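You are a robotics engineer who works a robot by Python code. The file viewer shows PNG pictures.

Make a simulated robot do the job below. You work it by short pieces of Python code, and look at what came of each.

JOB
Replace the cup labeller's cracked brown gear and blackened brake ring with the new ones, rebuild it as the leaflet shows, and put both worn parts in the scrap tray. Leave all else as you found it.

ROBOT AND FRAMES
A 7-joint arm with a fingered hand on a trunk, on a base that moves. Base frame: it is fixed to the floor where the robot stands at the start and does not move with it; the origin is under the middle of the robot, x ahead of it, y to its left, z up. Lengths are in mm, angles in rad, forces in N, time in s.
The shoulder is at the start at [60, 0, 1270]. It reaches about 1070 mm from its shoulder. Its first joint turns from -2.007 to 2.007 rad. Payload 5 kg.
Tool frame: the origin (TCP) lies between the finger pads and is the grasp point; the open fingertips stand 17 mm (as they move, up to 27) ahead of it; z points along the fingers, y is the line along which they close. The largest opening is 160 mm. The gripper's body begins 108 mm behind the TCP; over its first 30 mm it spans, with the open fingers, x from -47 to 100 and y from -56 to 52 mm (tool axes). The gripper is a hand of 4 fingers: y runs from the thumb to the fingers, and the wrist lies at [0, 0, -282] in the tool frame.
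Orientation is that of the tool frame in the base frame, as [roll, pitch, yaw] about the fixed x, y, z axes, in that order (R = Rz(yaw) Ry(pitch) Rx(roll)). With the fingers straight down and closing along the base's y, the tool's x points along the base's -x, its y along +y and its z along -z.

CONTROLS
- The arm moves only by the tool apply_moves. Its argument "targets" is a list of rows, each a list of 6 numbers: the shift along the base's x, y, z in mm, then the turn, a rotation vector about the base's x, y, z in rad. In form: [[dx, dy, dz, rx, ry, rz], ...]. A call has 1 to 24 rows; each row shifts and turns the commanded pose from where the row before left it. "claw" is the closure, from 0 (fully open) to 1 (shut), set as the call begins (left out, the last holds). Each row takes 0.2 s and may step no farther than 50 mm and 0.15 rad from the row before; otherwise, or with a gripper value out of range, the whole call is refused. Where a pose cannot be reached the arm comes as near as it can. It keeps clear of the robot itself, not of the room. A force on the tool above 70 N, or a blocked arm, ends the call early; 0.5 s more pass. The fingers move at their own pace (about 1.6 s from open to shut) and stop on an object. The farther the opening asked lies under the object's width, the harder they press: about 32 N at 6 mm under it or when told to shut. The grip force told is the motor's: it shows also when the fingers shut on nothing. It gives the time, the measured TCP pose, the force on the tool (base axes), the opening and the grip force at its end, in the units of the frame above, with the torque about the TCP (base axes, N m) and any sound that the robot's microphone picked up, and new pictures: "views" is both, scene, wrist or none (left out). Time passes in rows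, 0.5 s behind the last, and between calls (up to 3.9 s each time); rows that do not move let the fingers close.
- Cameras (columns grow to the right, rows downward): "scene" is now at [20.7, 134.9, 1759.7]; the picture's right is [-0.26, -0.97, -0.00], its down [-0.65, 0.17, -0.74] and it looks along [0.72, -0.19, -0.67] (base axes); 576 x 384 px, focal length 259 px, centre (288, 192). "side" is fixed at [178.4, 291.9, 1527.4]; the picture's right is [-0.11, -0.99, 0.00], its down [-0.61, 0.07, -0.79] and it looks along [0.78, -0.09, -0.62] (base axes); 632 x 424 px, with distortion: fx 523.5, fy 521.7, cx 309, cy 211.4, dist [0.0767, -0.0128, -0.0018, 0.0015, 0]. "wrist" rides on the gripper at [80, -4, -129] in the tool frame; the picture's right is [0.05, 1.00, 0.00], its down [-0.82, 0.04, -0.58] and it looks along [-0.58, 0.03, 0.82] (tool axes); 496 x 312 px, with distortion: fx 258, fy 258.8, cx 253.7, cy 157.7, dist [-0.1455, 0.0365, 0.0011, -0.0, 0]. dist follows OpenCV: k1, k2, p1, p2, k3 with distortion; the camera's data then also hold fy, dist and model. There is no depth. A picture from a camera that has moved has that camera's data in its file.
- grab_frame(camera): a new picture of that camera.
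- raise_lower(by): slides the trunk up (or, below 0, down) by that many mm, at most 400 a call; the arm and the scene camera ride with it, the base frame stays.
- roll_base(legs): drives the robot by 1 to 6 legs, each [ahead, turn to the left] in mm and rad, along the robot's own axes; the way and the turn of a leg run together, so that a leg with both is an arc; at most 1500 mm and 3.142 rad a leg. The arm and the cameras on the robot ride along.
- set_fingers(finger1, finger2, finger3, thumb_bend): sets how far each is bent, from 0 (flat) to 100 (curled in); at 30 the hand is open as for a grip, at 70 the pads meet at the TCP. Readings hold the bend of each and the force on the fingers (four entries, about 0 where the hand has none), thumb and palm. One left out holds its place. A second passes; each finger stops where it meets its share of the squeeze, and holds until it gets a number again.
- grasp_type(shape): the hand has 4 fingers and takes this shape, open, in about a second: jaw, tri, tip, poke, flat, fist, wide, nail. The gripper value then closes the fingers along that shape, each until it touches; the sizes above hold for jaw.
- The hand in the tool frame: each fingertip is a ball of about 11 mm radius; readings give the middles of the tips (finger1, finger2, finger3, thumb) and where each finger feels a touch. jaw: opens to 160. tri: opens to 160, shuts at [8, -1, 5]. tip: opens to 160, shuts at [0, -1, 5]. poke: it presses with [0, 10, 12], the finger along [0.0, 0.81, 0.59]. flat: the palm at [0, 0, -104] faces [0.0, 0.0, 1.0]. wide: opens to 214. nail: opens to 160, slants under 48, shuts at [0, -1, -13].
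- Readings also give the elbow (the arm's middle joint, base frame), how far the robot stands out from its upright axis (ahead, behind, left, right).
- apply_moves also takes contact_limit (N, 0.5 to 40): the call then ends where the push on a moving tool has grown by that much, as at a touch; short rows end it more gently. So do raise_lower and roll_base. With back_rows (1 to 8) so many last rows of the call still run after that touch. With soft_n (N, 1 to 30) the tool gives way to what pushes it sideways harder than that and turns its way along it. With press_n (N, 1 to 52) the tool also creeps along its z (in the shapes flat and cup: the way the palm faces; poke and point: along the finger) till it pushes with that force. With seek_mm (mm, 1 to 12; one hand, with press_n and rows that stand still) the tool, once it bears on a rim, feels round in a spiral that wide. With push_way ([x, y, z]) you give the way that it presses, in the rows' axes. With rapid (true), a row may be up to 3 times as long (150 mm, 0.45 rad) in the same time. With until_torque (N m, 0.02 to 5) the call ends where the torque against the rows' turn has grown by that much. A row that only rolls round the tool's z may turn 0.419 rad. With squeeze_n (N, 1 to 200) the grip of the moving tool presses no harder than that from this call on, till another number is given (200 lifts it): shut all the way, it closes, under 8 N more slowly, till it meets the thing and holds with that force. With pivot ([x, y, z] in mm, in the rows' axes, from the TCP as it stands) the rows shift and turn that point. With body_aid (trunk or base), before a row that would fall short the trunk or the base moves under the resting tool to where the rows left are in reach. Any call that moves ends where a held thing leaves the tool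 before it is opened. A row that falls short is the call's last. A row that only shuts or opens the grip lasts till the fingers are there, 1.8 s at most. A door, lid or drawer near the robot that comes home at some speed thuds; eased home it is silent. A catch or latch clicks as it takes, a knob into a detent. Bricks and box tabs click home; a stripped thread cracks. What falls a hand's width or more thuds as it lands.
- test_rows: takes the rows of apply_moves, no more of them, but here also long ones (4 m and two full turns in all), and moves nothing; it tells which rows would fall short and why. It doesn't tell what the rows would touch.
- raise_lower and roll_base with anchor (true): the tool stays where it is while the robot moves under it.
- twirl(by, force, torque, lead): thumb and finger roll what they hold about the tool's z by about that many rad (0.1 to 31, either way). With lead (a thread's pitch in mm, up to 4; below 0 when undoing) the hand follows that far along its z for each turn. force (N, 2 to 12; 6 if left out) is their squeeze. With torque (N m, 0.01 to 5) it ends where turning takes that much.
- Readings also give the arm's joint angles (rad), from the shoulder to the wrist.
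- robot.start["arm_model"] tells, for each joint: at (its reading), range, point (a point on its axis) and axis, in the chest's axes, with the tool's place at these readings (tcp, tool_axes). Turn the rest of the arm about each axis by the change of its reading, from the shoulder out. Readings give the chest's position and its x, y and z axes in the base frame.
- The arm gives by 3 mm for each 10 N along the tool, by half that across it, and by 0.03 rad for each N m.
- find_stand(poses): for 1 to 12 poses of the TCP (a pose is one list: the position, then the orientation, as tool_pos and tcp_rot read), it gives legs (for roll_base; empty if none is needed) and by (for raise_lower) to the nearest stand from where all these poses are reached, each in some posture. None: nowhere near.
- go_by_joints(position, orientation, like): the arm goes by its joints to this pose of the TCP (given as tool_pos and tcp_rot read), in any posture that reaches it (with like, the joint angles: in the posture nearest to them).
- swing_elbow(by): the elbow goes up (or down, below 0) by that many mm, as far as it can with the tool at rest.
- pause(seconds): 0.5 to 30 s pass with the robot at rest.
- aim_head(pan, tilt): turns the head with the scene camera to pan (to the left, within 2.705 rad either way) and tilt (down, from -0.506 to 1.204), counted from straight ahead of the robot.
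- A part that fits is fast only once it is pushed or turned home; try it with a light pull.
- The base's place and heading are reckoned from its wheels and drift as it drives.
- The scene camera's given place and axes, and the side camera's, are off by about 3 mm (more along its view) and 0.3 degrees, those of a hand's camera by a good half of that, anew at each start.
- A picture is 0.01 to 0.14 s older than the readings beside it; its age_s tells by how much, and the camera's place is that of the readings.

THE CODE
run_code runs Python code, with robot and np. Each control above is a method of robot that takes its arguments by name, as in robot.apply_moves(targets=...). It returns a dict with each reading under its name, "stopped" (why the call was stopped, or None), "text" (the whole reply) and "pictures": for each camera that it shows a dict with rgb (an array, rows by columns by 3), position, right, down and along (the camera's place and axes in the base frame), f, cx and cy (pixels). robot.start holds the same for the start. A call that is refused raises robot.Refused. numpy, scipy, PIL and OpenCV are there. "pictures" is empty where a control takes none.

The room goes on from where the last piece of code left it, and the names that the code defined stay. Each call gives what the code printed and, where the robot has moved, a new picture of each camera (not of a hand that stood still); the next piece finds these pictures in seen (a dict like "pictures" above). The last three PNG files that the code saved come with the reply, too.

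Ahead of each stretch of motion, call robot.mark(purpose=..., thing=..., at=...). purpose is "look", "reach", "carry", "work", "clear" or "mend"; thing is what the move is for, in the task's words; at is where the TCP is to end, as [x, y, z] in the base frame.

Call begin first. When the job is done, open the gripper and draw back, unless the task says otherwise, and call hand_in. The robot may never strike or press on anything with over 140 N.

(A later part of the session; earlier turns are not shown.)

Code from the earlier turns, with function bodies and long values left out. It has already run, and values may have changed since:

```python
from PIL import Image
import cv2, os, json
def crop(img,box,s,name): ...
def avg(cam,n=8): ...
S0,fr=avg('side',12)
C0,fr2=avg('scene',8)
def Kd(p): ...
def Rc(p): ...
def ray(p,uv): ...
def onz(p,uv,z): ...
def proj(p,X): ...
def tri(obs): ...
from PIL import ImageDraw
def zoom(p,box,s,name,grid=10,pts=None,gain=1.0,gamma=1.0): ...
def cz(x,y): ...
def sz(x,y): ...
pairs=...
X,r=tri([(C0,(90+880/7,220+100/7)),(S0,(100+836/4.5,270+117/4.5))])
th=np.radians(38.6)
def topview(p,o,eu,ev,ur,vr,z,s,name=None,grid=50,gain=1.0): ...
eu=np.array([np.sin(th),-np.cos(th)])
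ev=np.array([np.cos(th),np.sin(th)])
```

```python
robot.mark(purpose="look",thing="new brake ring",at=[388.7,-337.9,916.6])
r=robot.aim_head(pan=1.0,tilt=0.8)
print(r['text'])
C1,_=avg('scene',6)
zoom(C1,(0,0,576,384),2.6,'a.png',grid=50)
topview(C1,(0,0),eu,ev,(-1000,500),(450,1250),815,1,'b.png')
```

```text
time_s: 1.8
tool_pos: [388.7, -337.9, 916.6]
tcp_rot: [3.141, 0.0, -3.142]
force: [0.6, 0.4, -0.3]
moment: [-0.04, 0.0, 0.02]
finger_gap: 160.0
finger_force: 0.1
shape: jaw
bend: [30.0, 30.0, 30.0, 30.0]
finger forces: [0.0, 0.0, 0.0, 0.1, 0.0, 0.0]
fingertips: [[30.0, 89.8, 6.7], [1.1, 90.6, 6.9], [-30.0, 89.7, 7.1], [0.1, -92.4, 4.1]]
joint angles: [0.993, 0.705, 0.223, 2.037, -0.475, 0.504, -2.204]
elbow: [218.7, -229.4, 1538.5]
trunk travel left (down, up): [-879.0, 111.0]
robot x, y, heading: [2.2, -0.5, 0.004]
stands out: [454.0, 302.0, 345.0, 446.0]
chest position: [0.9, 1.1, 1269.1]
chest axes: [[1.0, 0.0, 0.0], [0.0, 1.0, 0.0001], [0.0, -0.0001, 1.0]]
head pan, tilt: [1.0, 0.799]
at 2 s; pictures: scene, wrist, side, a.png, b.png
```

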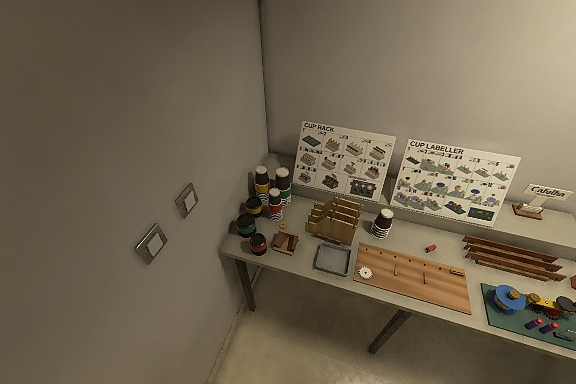

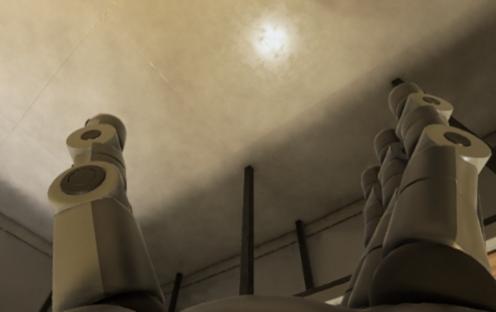

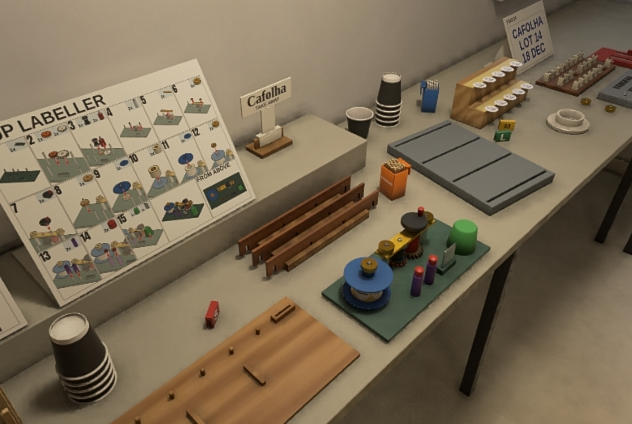

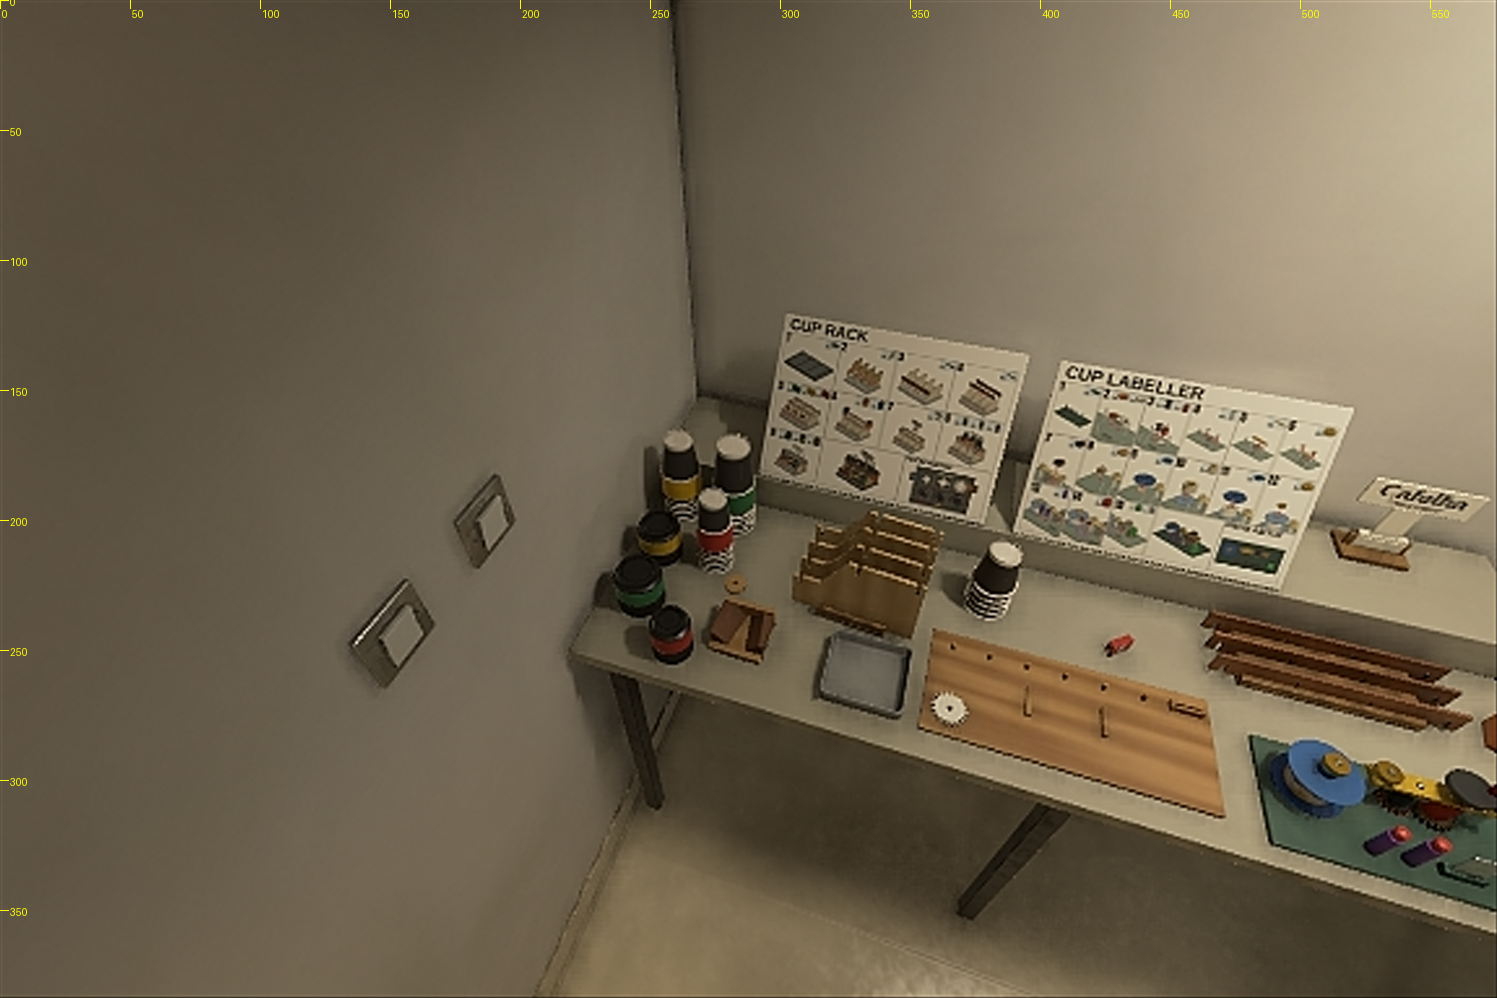

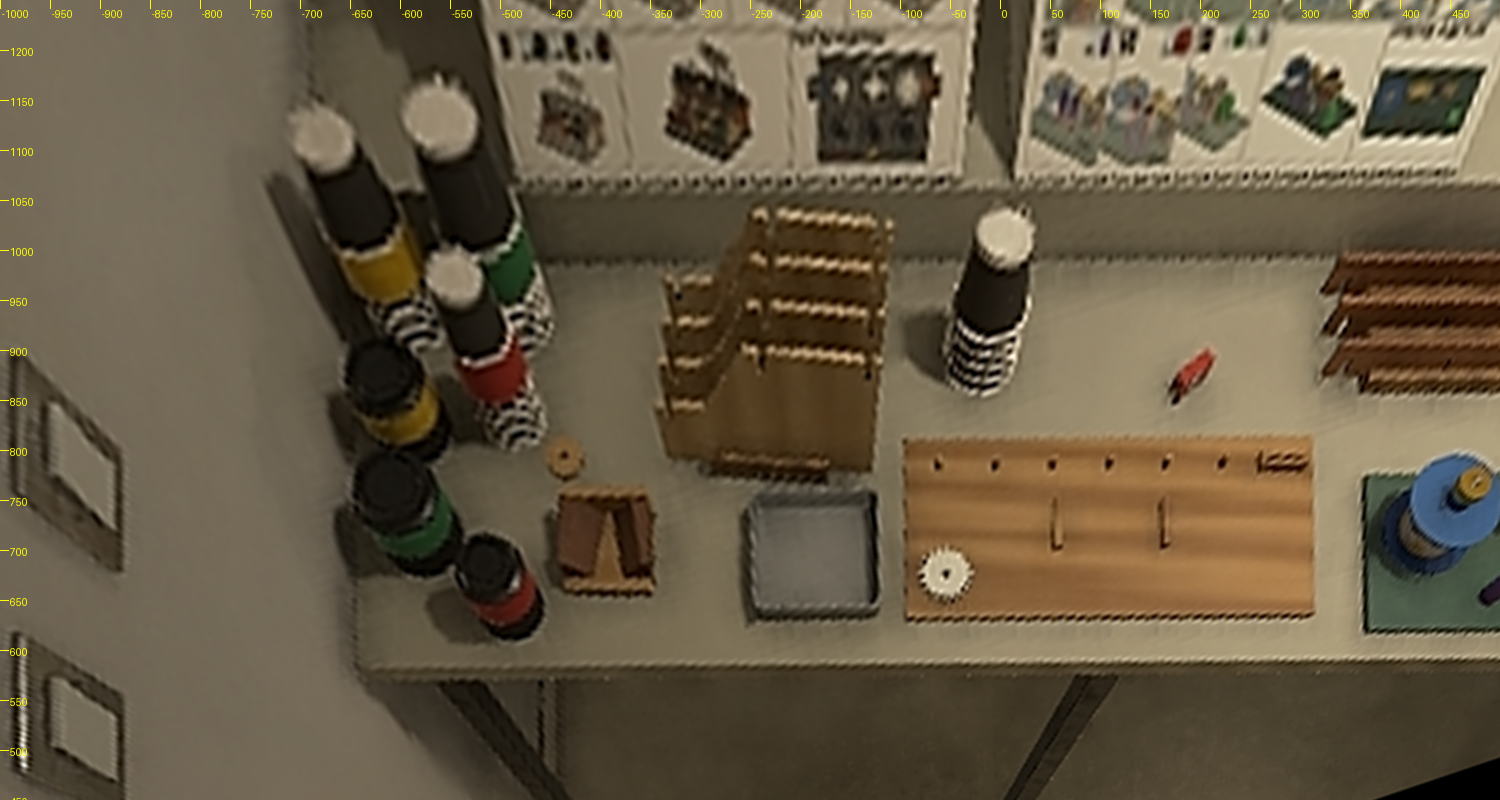

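```python
from scipy.spatial.transform import Rotation as Ro
from scipy.optimize import least_squares
print(C1['position'])
def UV(X): return np.array([X[0]*eu[0]+X[1]*eu[1],X[0]*ev[0]+X[1]*ev[1],X[2]])
def XY(u,v,z): return np.array([u*eu[0]+v*ev[0],u*eu[1]+v*ev[1],z])
print('legs',UV(onz(C1,(372,352),0)),UV(onz(C1,(252,310),0)),UV(onz(C0,(237,350),0)),UV(onz(C0,(308,259),0)))
for k,(a,b) in pairs.items():
    X,r=tri([(C0,cz(*a)),(S0,sz(*b))]);print(k,UV(X).round(1))
def Rdown(phi):
    # phi: heading of tool +y in base frame
    y=np.array([np.cos(phi),np.sin(phi),0]);z=np.array([0,0,-1.]);x=np.cross(y,z)
    return np.array([x,y,z]).T
def rpy(R): return list(Ro.from_matrix(R).as_euler('xyz'))
poses=[list(XY(*p))+rpy(Rdown(th)) for p in [(-435,793,825),(-190,690,860),(620,740,900),(620,740,1000),(418,725,1020)]]
print(robot.find_stand(poses=poses)['text'])
zoom(C1,(230,160,360,270),10,'a.png')
```

```text
[ -16.3  224.3 1754.6]
legs [160.22940585 654.3127165    0.        ] [-610.48512238  647.15986476    0.        ] [139.2852463  656.14113859   0.        ] [929.18000557 660.75424514   0.        ]
cornerL [358.8 767.4 832.2]
cornerF [370.6 624.6 815.2]
cornerR [696.4 623.8 818.2]
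nutS [413.1 707.9 906.4]
nutA [477.5 721.  900.6]
crank [558.5 721.7 910.5]
cap1 [482.3 651.8 885.1]
cap2 [522.1 651.  887.3]
green [648.6 663.5 879.2]
greycorner [778.8 674.1 843.9]
legs: [[0.0, 0.464], [335.4, 0.0], [0.0, -0.464]]
by: 0.0
at 2 s; pictures: scene, wrist, side, a.png
```

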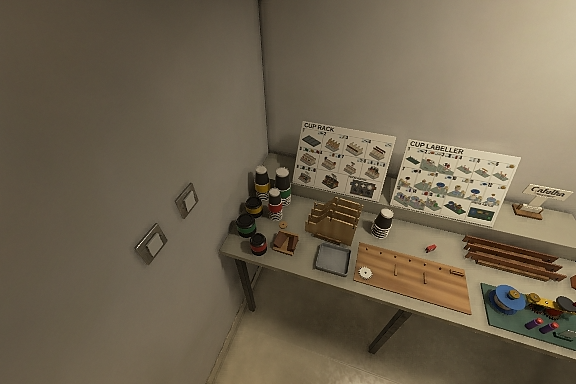

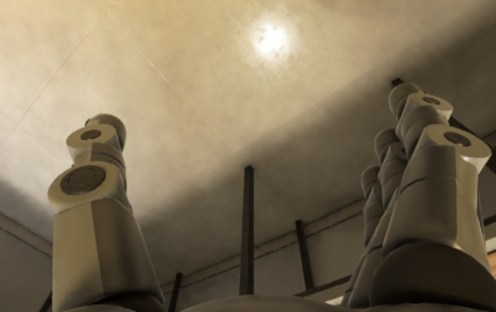

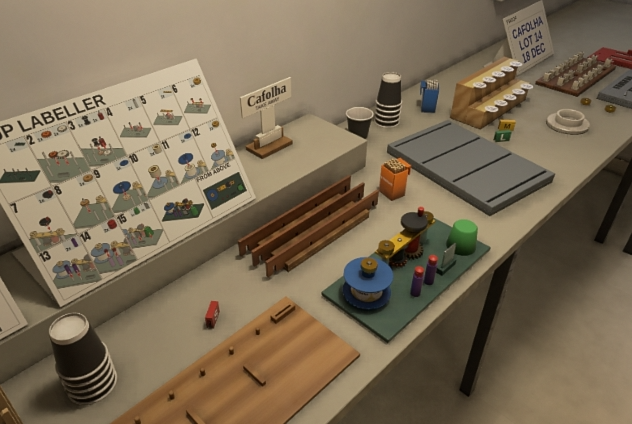

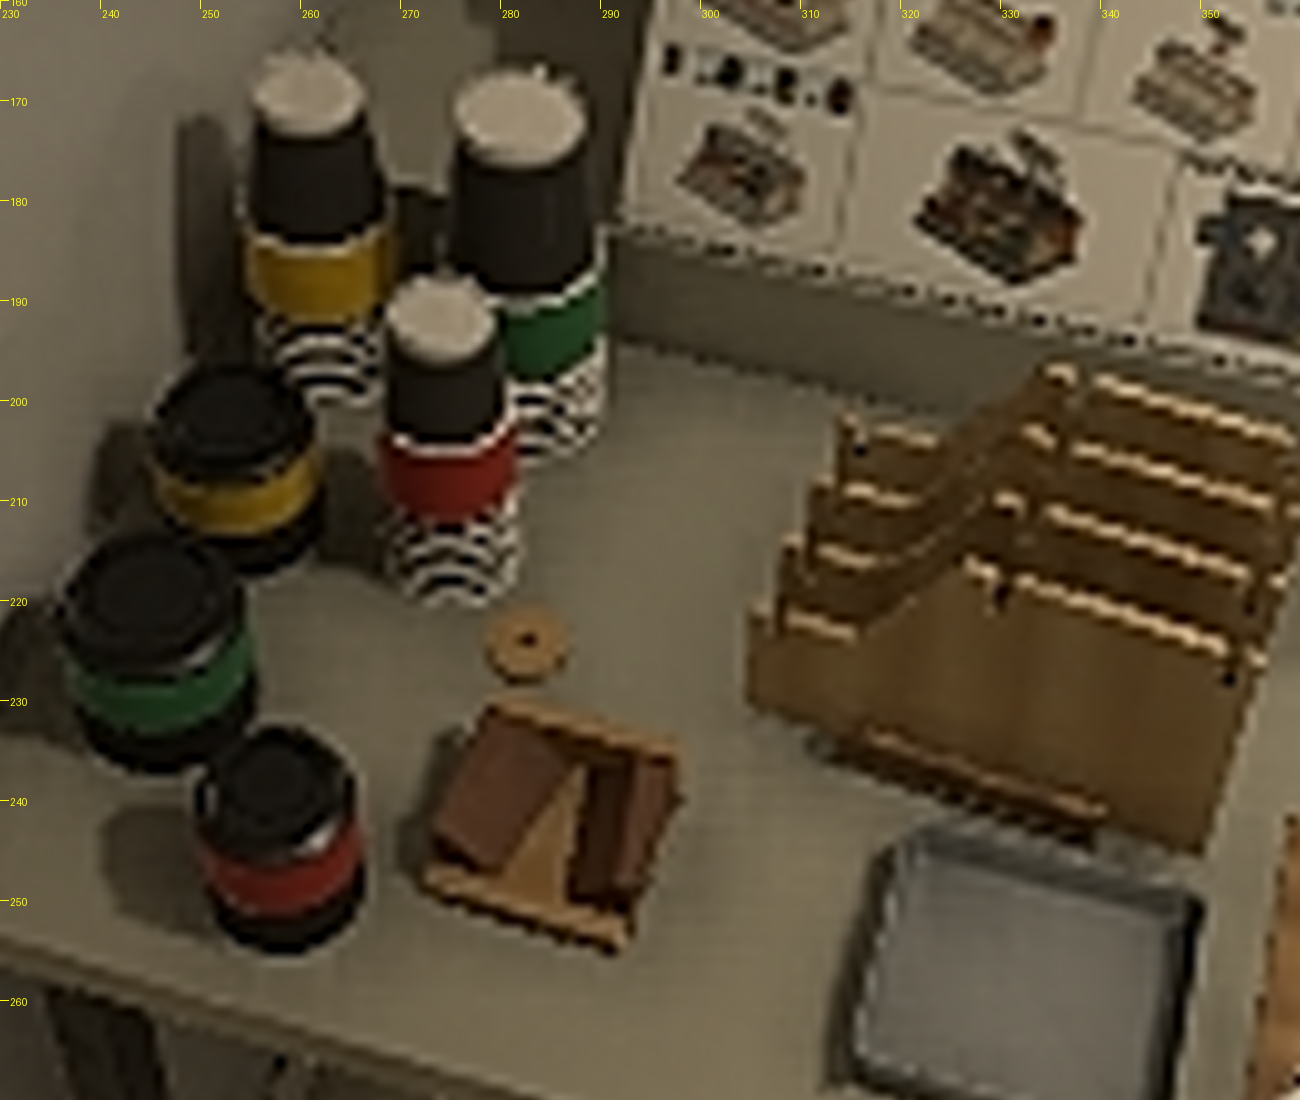

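```python
LOG=[]
st={'r':r}
def upd(r):
    st['r']=r; return r
def cur():
    r=st['r']; return np.array(r['tool_pos'],float),Ro.from_euler('xyz',r['tcp_rot']).as_matrix()
def brief(r=None):
    r=r or st['r']
    p=np.array(r['tool_pos']);R=Ro.from_euler('xyz',r['tcp_rot']).as_matrix()
    print('t',r['time_s'],'stop',r['stopped'],'| UV',UV(p).round(1),'yaw',round(float(np.degrees(np.arctan2(R[1,1],R[0,1])-th)),1),'zax',R[:,2].round(3),'| F',UV(np.array(r['force'])).round(1),'M',UV(np.array(r['moment'])).round(2),'gap',r['finger_gap'],'grip',r['finger_force'])
    known=('time_s','tool_pos','tcp_rot','force:','moment','finger_gap','finger_force','shape','bend','joint angles','elbow','trunk travel','robot x','stands out','chest','head pan')
    for l in r['text'].split('\n'):
        if not l.startswith(known): print('   ',l)
def path_rows(wps,vmax=45,wmax=0.14,blend=25,ease=True,start=None):
    p0,R0=start or cur()
    Ps=[p0];Rs=[R0]
    for w in wps:
        Ps.append(np.array(w[0],float));Rs.append(Rs[-1] if w[1] is None else w[1])
    # dense polyline with rounded corners
    n=len(Ps);rv=[Ro.from_matrix(Rs[i+1]@Rs[i].T).as_rotvec() for i in range(n-1)]
    L=[np.linalg.norm(Ps[i+1]-Ps[i]) for i in range(n-1)]
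    def at(s):
        i=min(int(s),n-2);f=s-i
        return Ps[i]+f*(Ps[i+1]-Ps[i]),Ro.from_rotvec(rv[i]*f).as_matrix()@Rs[i]
    ss=np.linspace(0,n-1,200*(n-1)+1);pp=[];RR=[]
    for s in ss:
        p,R=at(s);k=int(round(s))
        if 0<k<n-1 and blend>0 and L[k-1]>1e-6 and L[k]>1e-6:
            b=min(blend,0.45*L[k-1],0.45*L[k]);d=(s-k)*(L[k-1] if s<k else L[k])
            if abs(d)<b:
                t=(d+b)/(2*b);A=Ps[k]-(Ps[k]-Ps[k-1])/L[k-1]*b;B=Ps[k]+(Ps[k+1]-Ps[k])/L[k]*b
                p=(1-t)**2*A+2*t*(1-t)*Ps[k]+t*t*B
        pp.append(p);RR.append(R)
    pp=np.array(pp);RRo=Ro.from_matrix(np.array(RR))
    dc=np.maximum(np.linalg.norm(np.diff(pp,axis=0),axis=1)/vmax,(RRo[1:]*RRo[:-1].inv()).magnitude()/wmax)
    c=np.r_[0,np.cumsum(dc)];T=c[-1]
    if T<1e-6: return [[0.]*6]
    if ease and T>1.2:
        N=int(np.ceil(T+1.0));w=np.ones(N);w[0]=0.55;w[-1]=0.45
    else:
        N=int(np.ceil(T));w=np.ones(N)
    cs=np.r_[0,np.cumsum(w)]/w.sum()*T
    sv=np.interp(cs,c,np.arange(len(c)));rows=[];pl,Rl=p0,Ro.from_matrix(R0)
    for x in sv[1:]:
        i=min(int(x),len(c)-2);f=x-i
        p=pp[i]*(1-f)+pp[i+1]*f;R=Ro.from_rotvec((RRo[i+1]*RRo[i].inv()).as_rotvec()*f)*RRo[i]
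        rows.append([float(a) for a in list(p-pl)+list((R*Rl.inv()).as_rotvec())]);pl,Rl=p,R
    return rows
def go(wps,vmax=45,wmax=0.14,blend=25,ease=True,still=0,quiet=False,start=None,**kw):
    rows=path_rows(wps,vmax,wmax,blend,ease,start)+[[0.]*6]*still
    while rows:
        r=upd(robot.apply_moves(targets=rows[:24],**kw));rows=rows[24:]
        if r['stopped']: break
    if not quiet: brief(r)
    return r
def test(wps,**kw):
    print(robot.test_rows(targets=path_rows(wps,**kw)[:24])['text'])
tgt=np.array([455,-325,1045.])
test([(tgt,Rdown(0))])
robot.mark(purpose="reach",thing="cup labeller",at=list(XY(415,715,1045)))
go([(tgt,Rdown(0))])
print(st['r']['stands out'],st['r']['joint angles'])
```

```text
Traceback (most recent call last):
  File "code8", line 60, in <module>
    test([(tgt,Rdown(0))])
    ~~~~^^^^^^^^^^^^^^^^^^
  File "code8", line 58, in test
    print(robot.test_rows(targets=path_rows(wps,**kw)[:24])['text'])
                                  ~~~~~~~~~^^^^^^^^^^
  File "code8", line 16, in path_rows
    p0,R0=start or cur()
                   ~~~^^
  File "code8", line 7, in cur
    r=st['r']; return np.array(r['tool_pos'],float),Ro.from_euler('xyz',r['tcp_rot']).as_matrix()
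                               ~^^^^^^^^^^^^
TypeError: list indices must be integers or slices, not str
at 2 s; pictures: none, as the robot has not moved
```

```python
st['r']=robot.start
test([(tgt,Rdown(0))])
robot.mark(purpose="reach",thing="cup labeller",at=[float(a) for a in XY(415,715,1045)])
go([(tgt,Rdown(0))])
print(st['r']['stands out'],st['r']['joint angles'])
```

```text
every row is in reach
fingertips at the last pose, as now bent (base frame): [[545.0, -295.0, 1038.0], [545.0, -325.0, 1038.0], [545.0, -355.0, 1038.0], [363.0, -325.0, 1041.0]]
t 4.9 stop None | UV [ 536.9  153.2 1046. ] yaw -38.5 zax [ 0.003 -0.002 -1.   ] | F [-0.2  0.1  0.6] M [ 0.03 -0.01  0.  ] gap 160.0 grip 0.0
    finger forces: [0.1, 0.1, 0.0, 0.1, 0.0, 0.0]
    fingertips: [[30.1, 90.4, 6.2], [0.4, 90.0, 6.5], [-30.5, 89.9, 6.6], [0.1, -92.4, 4.1]]
    joints allow a turn about the tool's z of: [5.76, -2.618]
[557.0, 302.0, 345.0, 389.0] [0.604, 0.492, -0.101, 1.916, -0.154, 0.853, -0.97]
at 5 s; pictures: scene, wrist, side
```

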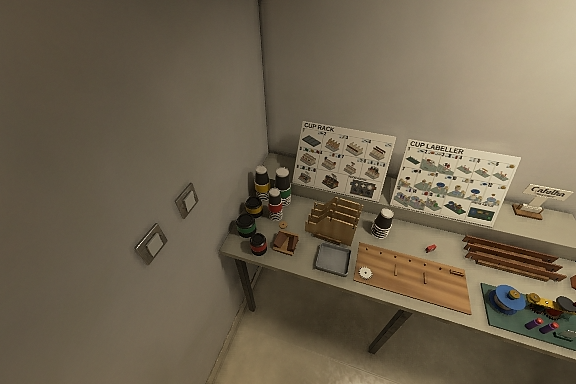

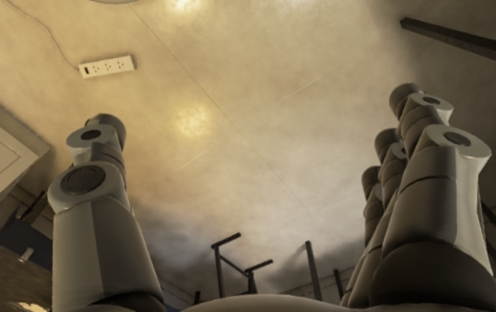

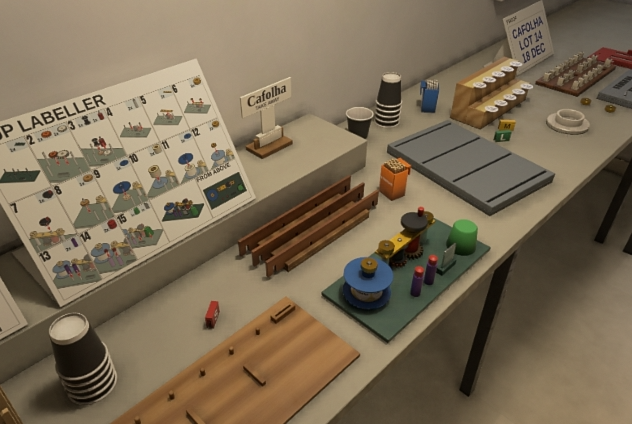

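```python
r=upd(robot.roll_base(legs=[[279,0.678]]));print(r['text'])
r=upd(robot.aim_head(pan=-0.25,tilt=1.0));brief()
C2,_=avg('scene',4);print(C2['position'],UV(C2['position']))
zoom(C2,(0,0,576,384),2.6,'a.png',grid=50)
W1,_=avg('wrist',6)
zoom(W1,(0,0,496,312),3,'b.png',grid=20)
```

```text
time_s: 7.4
tool_pos: [817.3, 122.4, 1044.6]
tcp_rot: [3.139, 0.002, 2.25]
force: [-0.1, 0.6, -0.6]
moment: [-0.01, 0.05, -0.03]
finger_gap: 160.0
finger_force: 0.1
shape: jaw
bend: [30.0, 30.0, 30.0, 30.0]
finger forces: [0.0, 0.0, 0.0, 0.1, 0.1, 0.0]
fingertips: [[30.1, 90.4, 6.2], [0.4, 90.0, 6.5], [-30.5, 89.9, 6.6], [0.1, -92.4, 4.1]]
joint angles: [0.604, 0.492, -0.099, 1.916, -0.154, 0.853, -0.972]
elbow: [524.0, 138.8, 1593.5]
trunk travel left (down, up): [-879.0, 111.0]
robot x, y, heading: [263.3, 95.1, 0.673]
stands out: [557.0, 302.0, 345.0, 388.0]
chest position: [259.0, 91.3, 1268.9]
chest axes: [[0.7801, 0.6257, -0.0003], [-0.6257, 0.7801, 0.0], [0.0002, 0.0002, 1.0]]
head pan, tilt: [1.0, 0.799]
t 9.2 stop None | UV [ 414.3  714.8 1044.7] yaw 0.3 zax [ 0.003  0.    -1.   ] | F [-0.7 -0.4  0.6] M [0. 0. 0.] gap 160.0 grip 0.0
    finger forces: [0.0, 0.0, 0.0, 0.0, 0.0, 0.0]
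    fingertips: [[30.1, 90.4, 6.2], [0.4, 90.0, 6.5], [-30.5, 89.9, 6.6], [0.1, -92.4, 4.1]]
[ 178.2  204.8 1739.5] [ -48.88004862  267.03748959 1739.5       ]
at 9 s; pictures: scene, wrist, side, a.png, b.png
```

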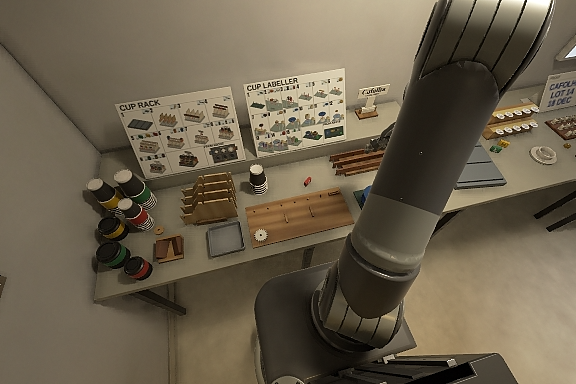

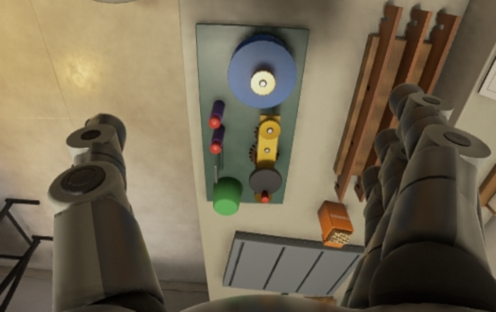

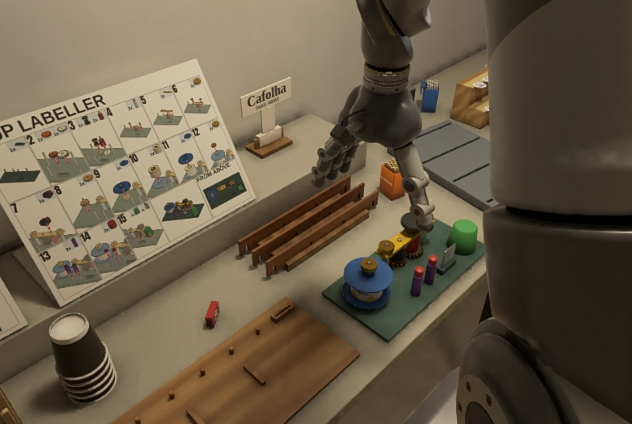

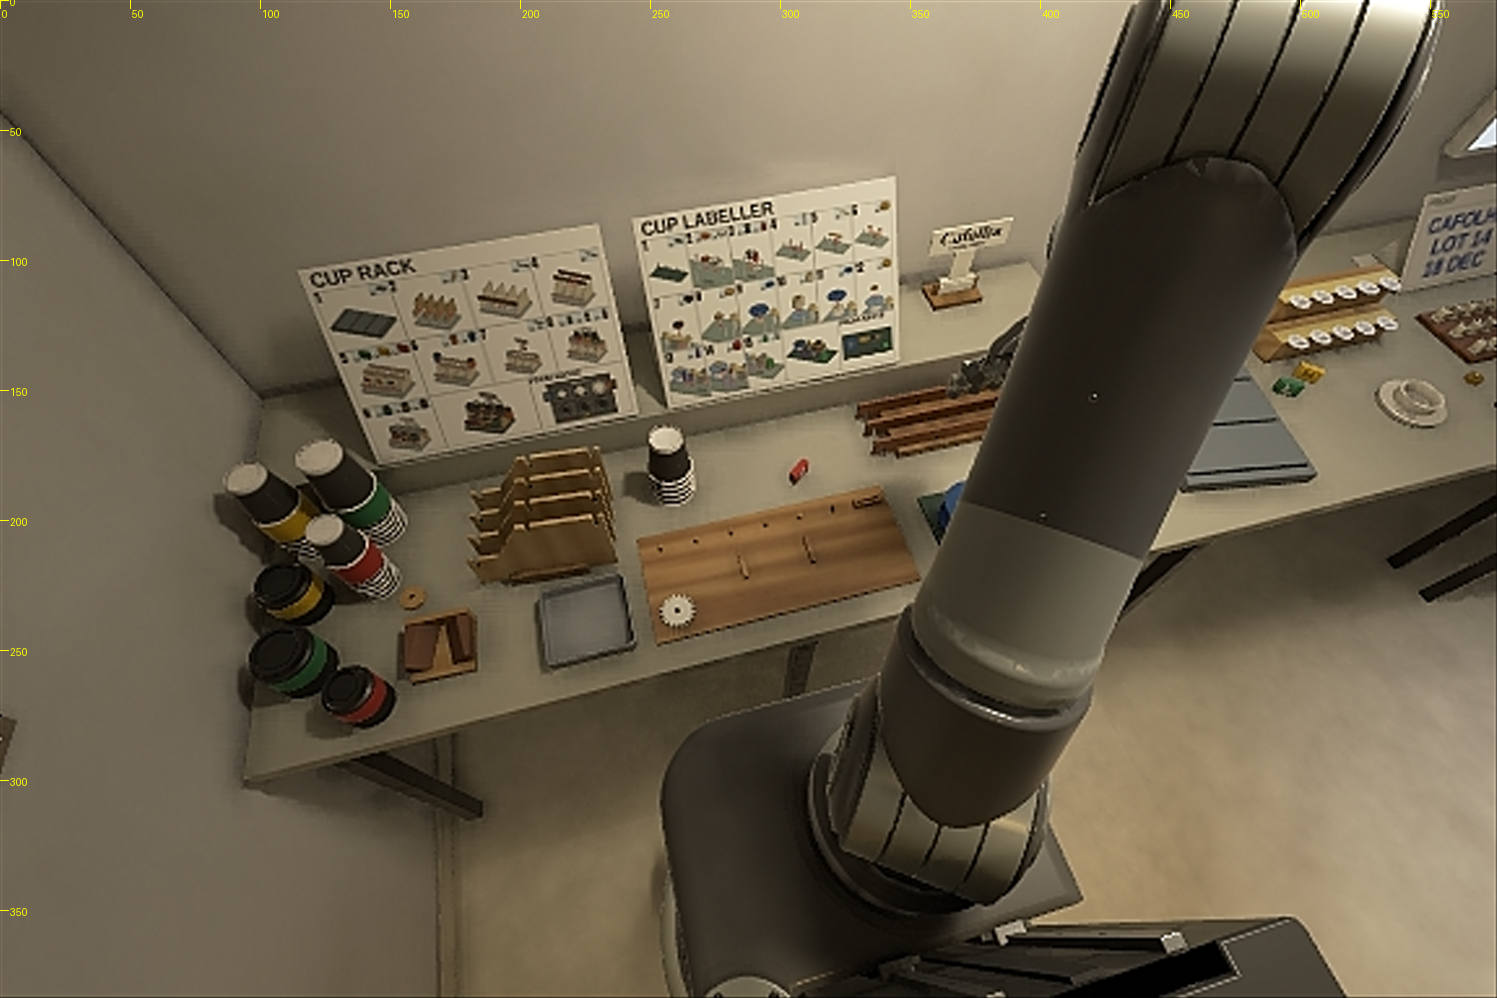

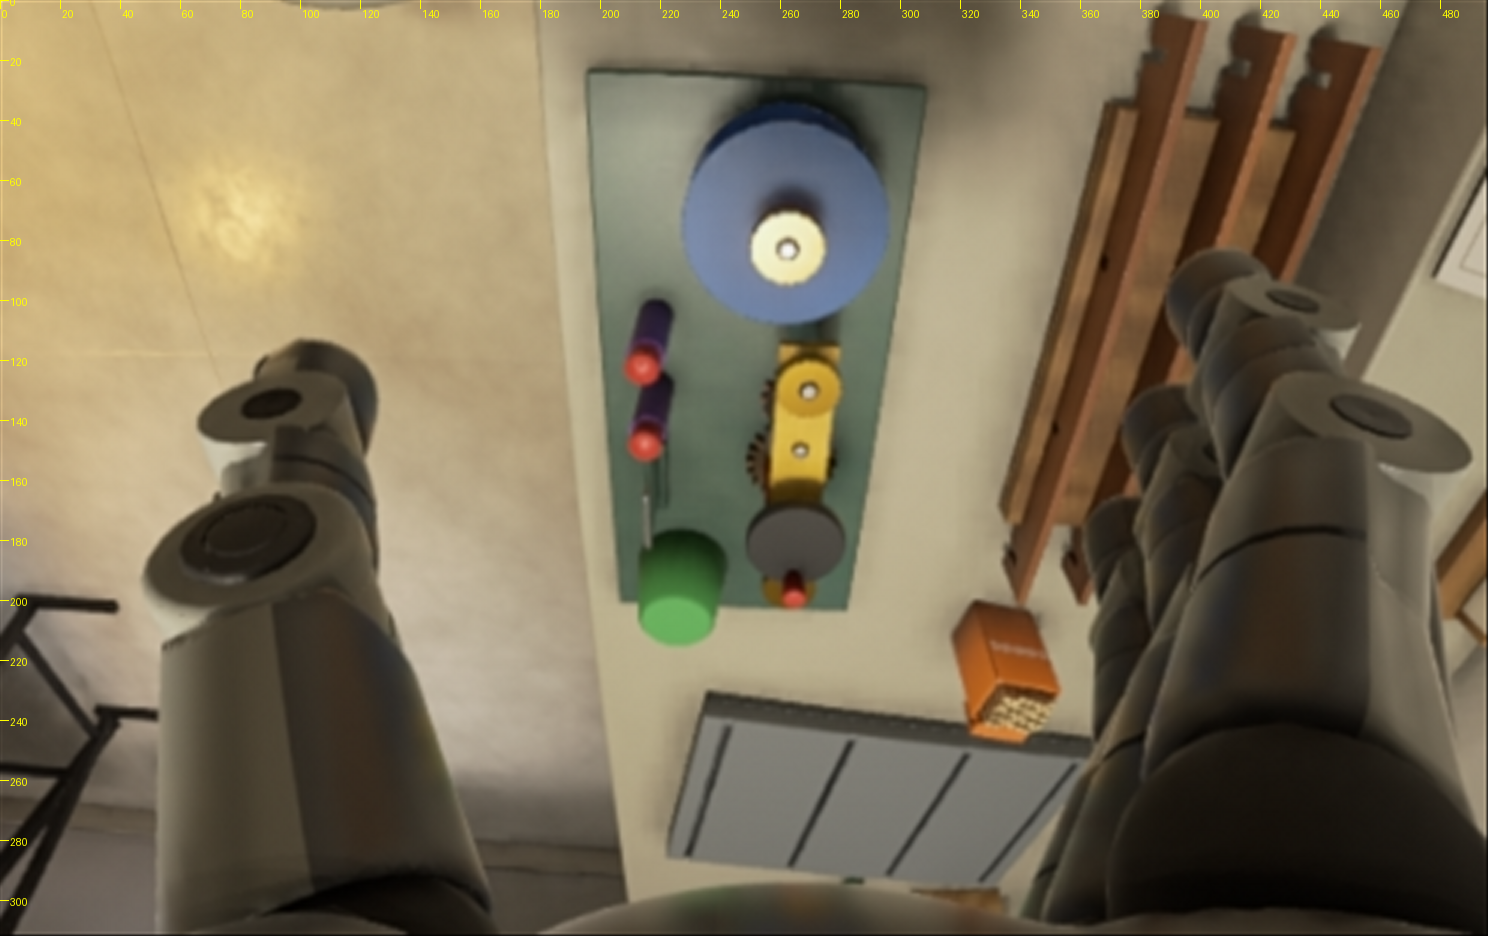

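```python
robot.mark(purpose="reach",thing="crank",at=[float(a) for a in XY(560,722,905)])
r=upd(robot.grasp_type(shape='tip'));print(r['text'])
W1,_=avg('wrist',6);S1,_=avg('side',4)
zoom(W1,(185,10,325,225),6,'a.png',grid=10)
zoom(S1,(280,60,500,350),4,'b.png',grid=20)
```

```text
time_s: 10.1
tool_pos: [817.1, 122.2, 1044.7]
tcp_rot: [3.139, 0.002, 2.25]
force: [0.1, 0.5, -0.1]
moment: [0.0, -0.02, 0.04]
finger_gap: 160.0
finger_force: 0.1
shape: tip
bend: [3.0, 30.0, 3.0, 25.0]
finger forces: [0.1, 0.1, 0.1, 0.1, 0.1, 0.0]
fingertips: [[29.4, 122.3, -12.6], [0.4, 90.0, 6.5], [-30.7, 121.9, -11.9], [0.2, -92.2, 3.8]]
joint angles: [0.604, 0.492, -0.099, 1.916, -0.154, 0.853, -0.972]
elbow: [524.0, 138.8, 1593.5]
trunk travel left (down, up): [-879.0, 111.0]
robot x, y, heading: [263.3, 95.1, 0.673]
stands out: [592.0, 302.0, 345.0, 389.0]
chest position: [258.8, 91.0, 1268.9]
chest axes: [[0.78, 0.6258, -0.0001], [-0.6258, 0.78, 0.0001], [0.0001, 0.0, 1.0]]
head pan, tilt: [-0.248, 0.998]
at 10 s; pictures: scene, wrist, side, a.png, b.png
```

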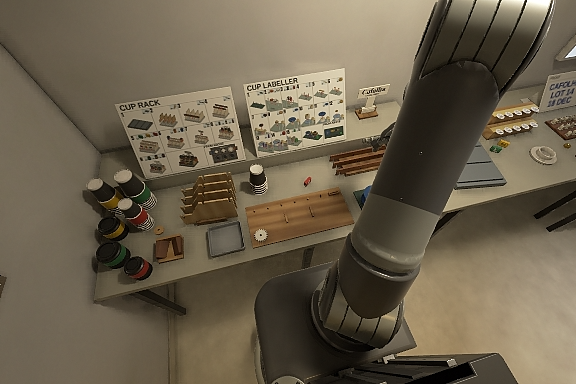

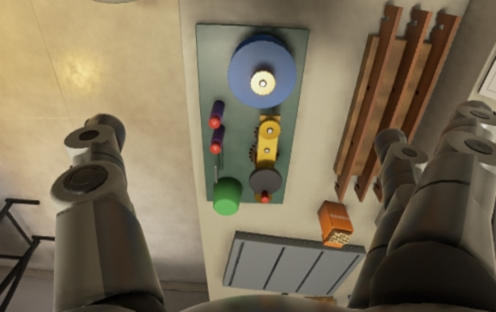

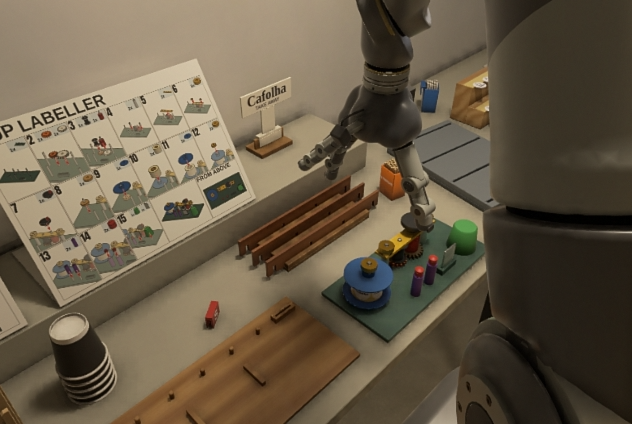

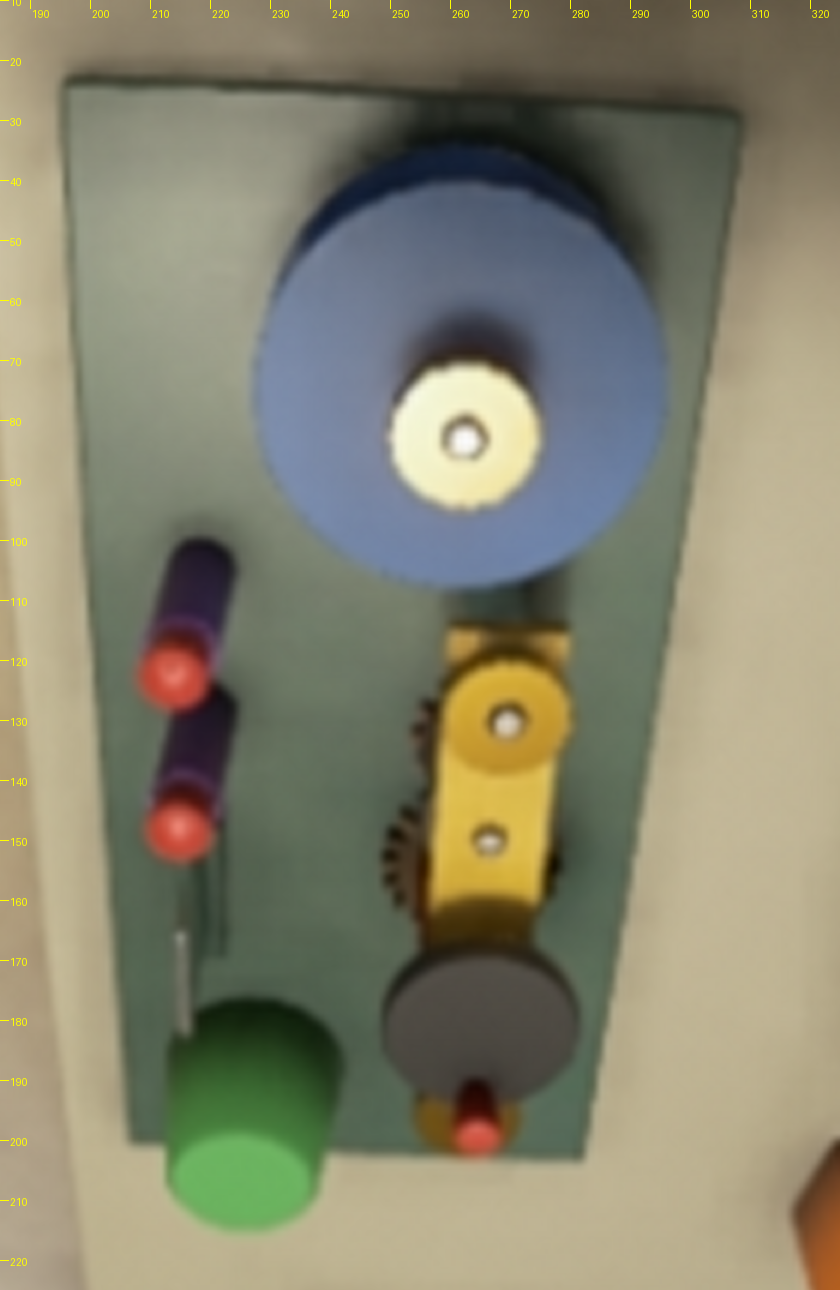

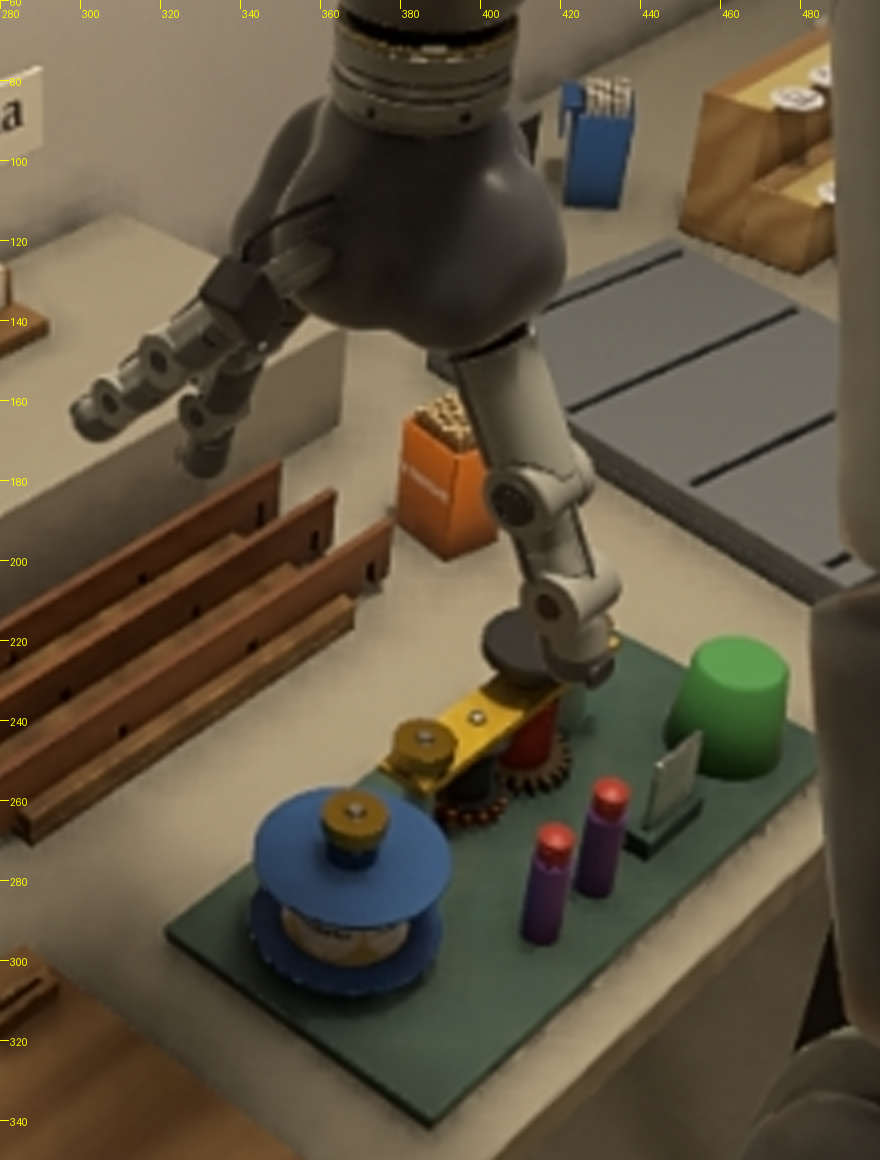

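```python
def wz(x,y): return (185+x/6,10+y/6)
pr={'nutS':(wz(464,438),sz(377,476)),'nutA':(wz(507,722),sz(498,345)),'pin':(wz(489,840),sz(590,311)),'crank':(wz(481,1028),sz(692,178)),'knob':(wz(478,1137),sz(739,92)),
'cap1':(wz(173,678),sz(727,517)),'cap2':(wz(179,832),sz(825,437)),'green':(wz(241,1182),sz(1049,213)),'cL':(wz(742,115),sz(43,680)),'cF':(wz(65,84),sz(507,1012)),'cR':(wz(129,1143),sz(1225,364)),'flange':(wz(461,384),sz(371,553))}
for k,(a,b) in pr.items():
    X,res=tri([(W1,a),(S0,b)]);print(k,UV(X).round(1),res)
```

```text
nutS [434.9 726.4 882.7] [array([-0.61,  0.64]), array([-0.57,  0.11])]
nutA [502.2 741.  875.2] [array([-0.75,  1.02]), array([-0.84,  0.33])]
pin [543.7 741.  861.2] [array([-0.8 ,  1.33]), array([-1.06,  0.55])]
crank [587.  742.  882.1] [array([-0.73,  1.85]), array([-1.2 ,  0.97])]
knob [605.7 742.4 901.6] [array([-0.53,  1.95]), array([-1.07,  1.12])]
cap1 [502.1 665.6 863.3] [array([-0.71,  1.24]), array([-0.96,  0.52])]
cap2 [545.2 665.6 862.4] [array([-0.7 ,  1.51]), array([-1.09,  0.76])]
green [677.1 679.2 852.8] [array([-0.36,  1.82]), array([-1.04,  1.31])]
cL [381.3 788.9 801.2] [array([ 0.15, -0.1 ]), array([0.13, 0.02])]
cF [384.3 635.  797.7] [array([-0.3 ,  0.35]), array([-0.36,  0.07])]
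cR [719.5 635.2 796.4] [array([-0.32,  1.44]), array([-0.95,  1.14])]
flange [432.8 725.7 857.1] [array([-1.15,  1.15]), array([-1.11,  0.17])]
at 10 s; pictures: none, as the robot has not moved
```

```python
def mark(purpose,thing,uvz): robot.mark(purpose=purpose,thing=thing,at=[round(float(a),1) for a in XY(*uvz)])
def Y(deg=0): return Rdown(th+np.radians(deg))
def W(u,v,z,yaw=0): return (XY(u,v,z),Y(yaw) if np.isscalar(yaw) else yaw)
def snap(n=4,cam='wrist'):
    p,_=avg(cam,n); p['tcp']=cur(); p['tips']=np.array(st['r']['fingertips']); return p
W1['tcp']=cur()
mark('reach','crank',(587,742,880))
go([W(505,730,975)],claw=0.58,still=2)
W2=snap()
zoom(W2,(0,0,496,312),3,'a.png',grid=20)
```

```text
t 11.8 stop None | UV [504.4 730.6 976.1] yaw -0.1 zax [-0. -0. -1.] | F [-0.2 -0.7  0. ] M [-0.02 -0.02  0.01] gap 77.5 grip 2.5
    mean force: [0.14, -0.36, -0.1]
    finger forces: [0.0, 0.0, 0.1, 0.0, 0.0, 0.0]
    fingertips: [[30.1, 121.0, -11.4], [0.1, 44.8, 5.4], [-30.0, 121.2, -11.5], [-0.1, -54.3, 5.4]]
    joints allow a turn about the tool's z of: [5.411, -2.443]
at 12 s; pictures: scene, wrist, side, a.png
```

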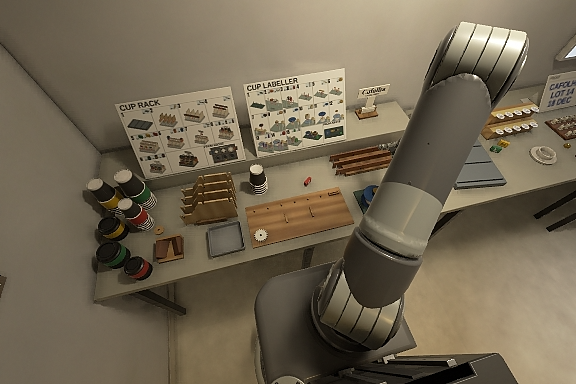

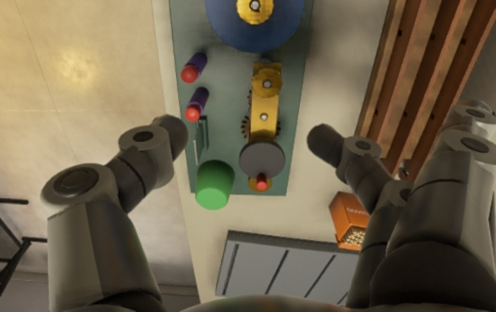

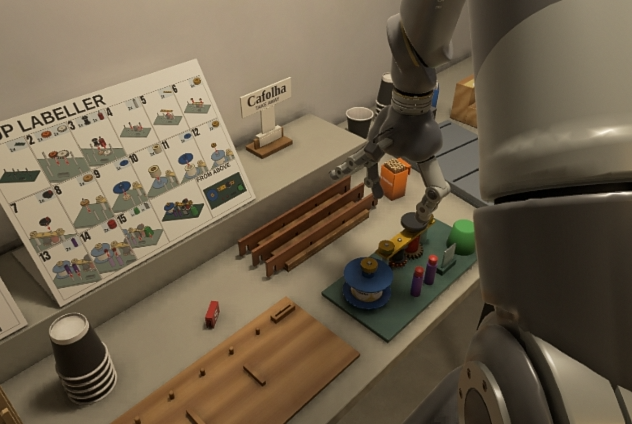

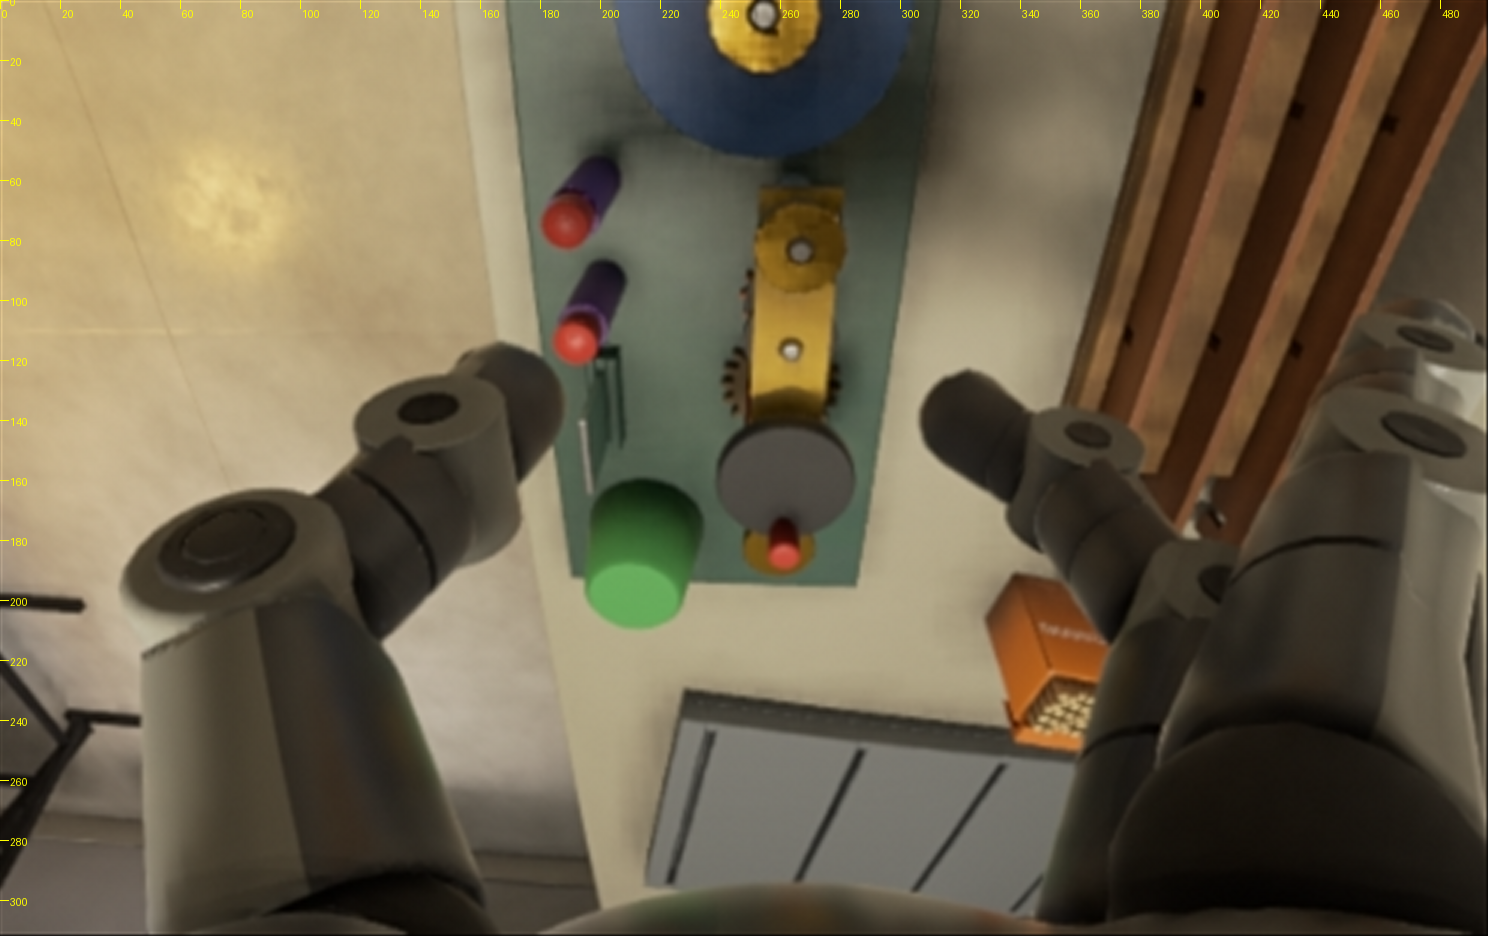

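```python
g=robot.grab_frame(camera='wrist');print(g.keys());print(g['text'])
zoom(W2,(170,0,310,215),6,'a.png',grid=10)
```

```text
dict_keys(['stopped', 'text', 'taken', 'pictures'])
taken
at 12 s; pictures: a.png
```

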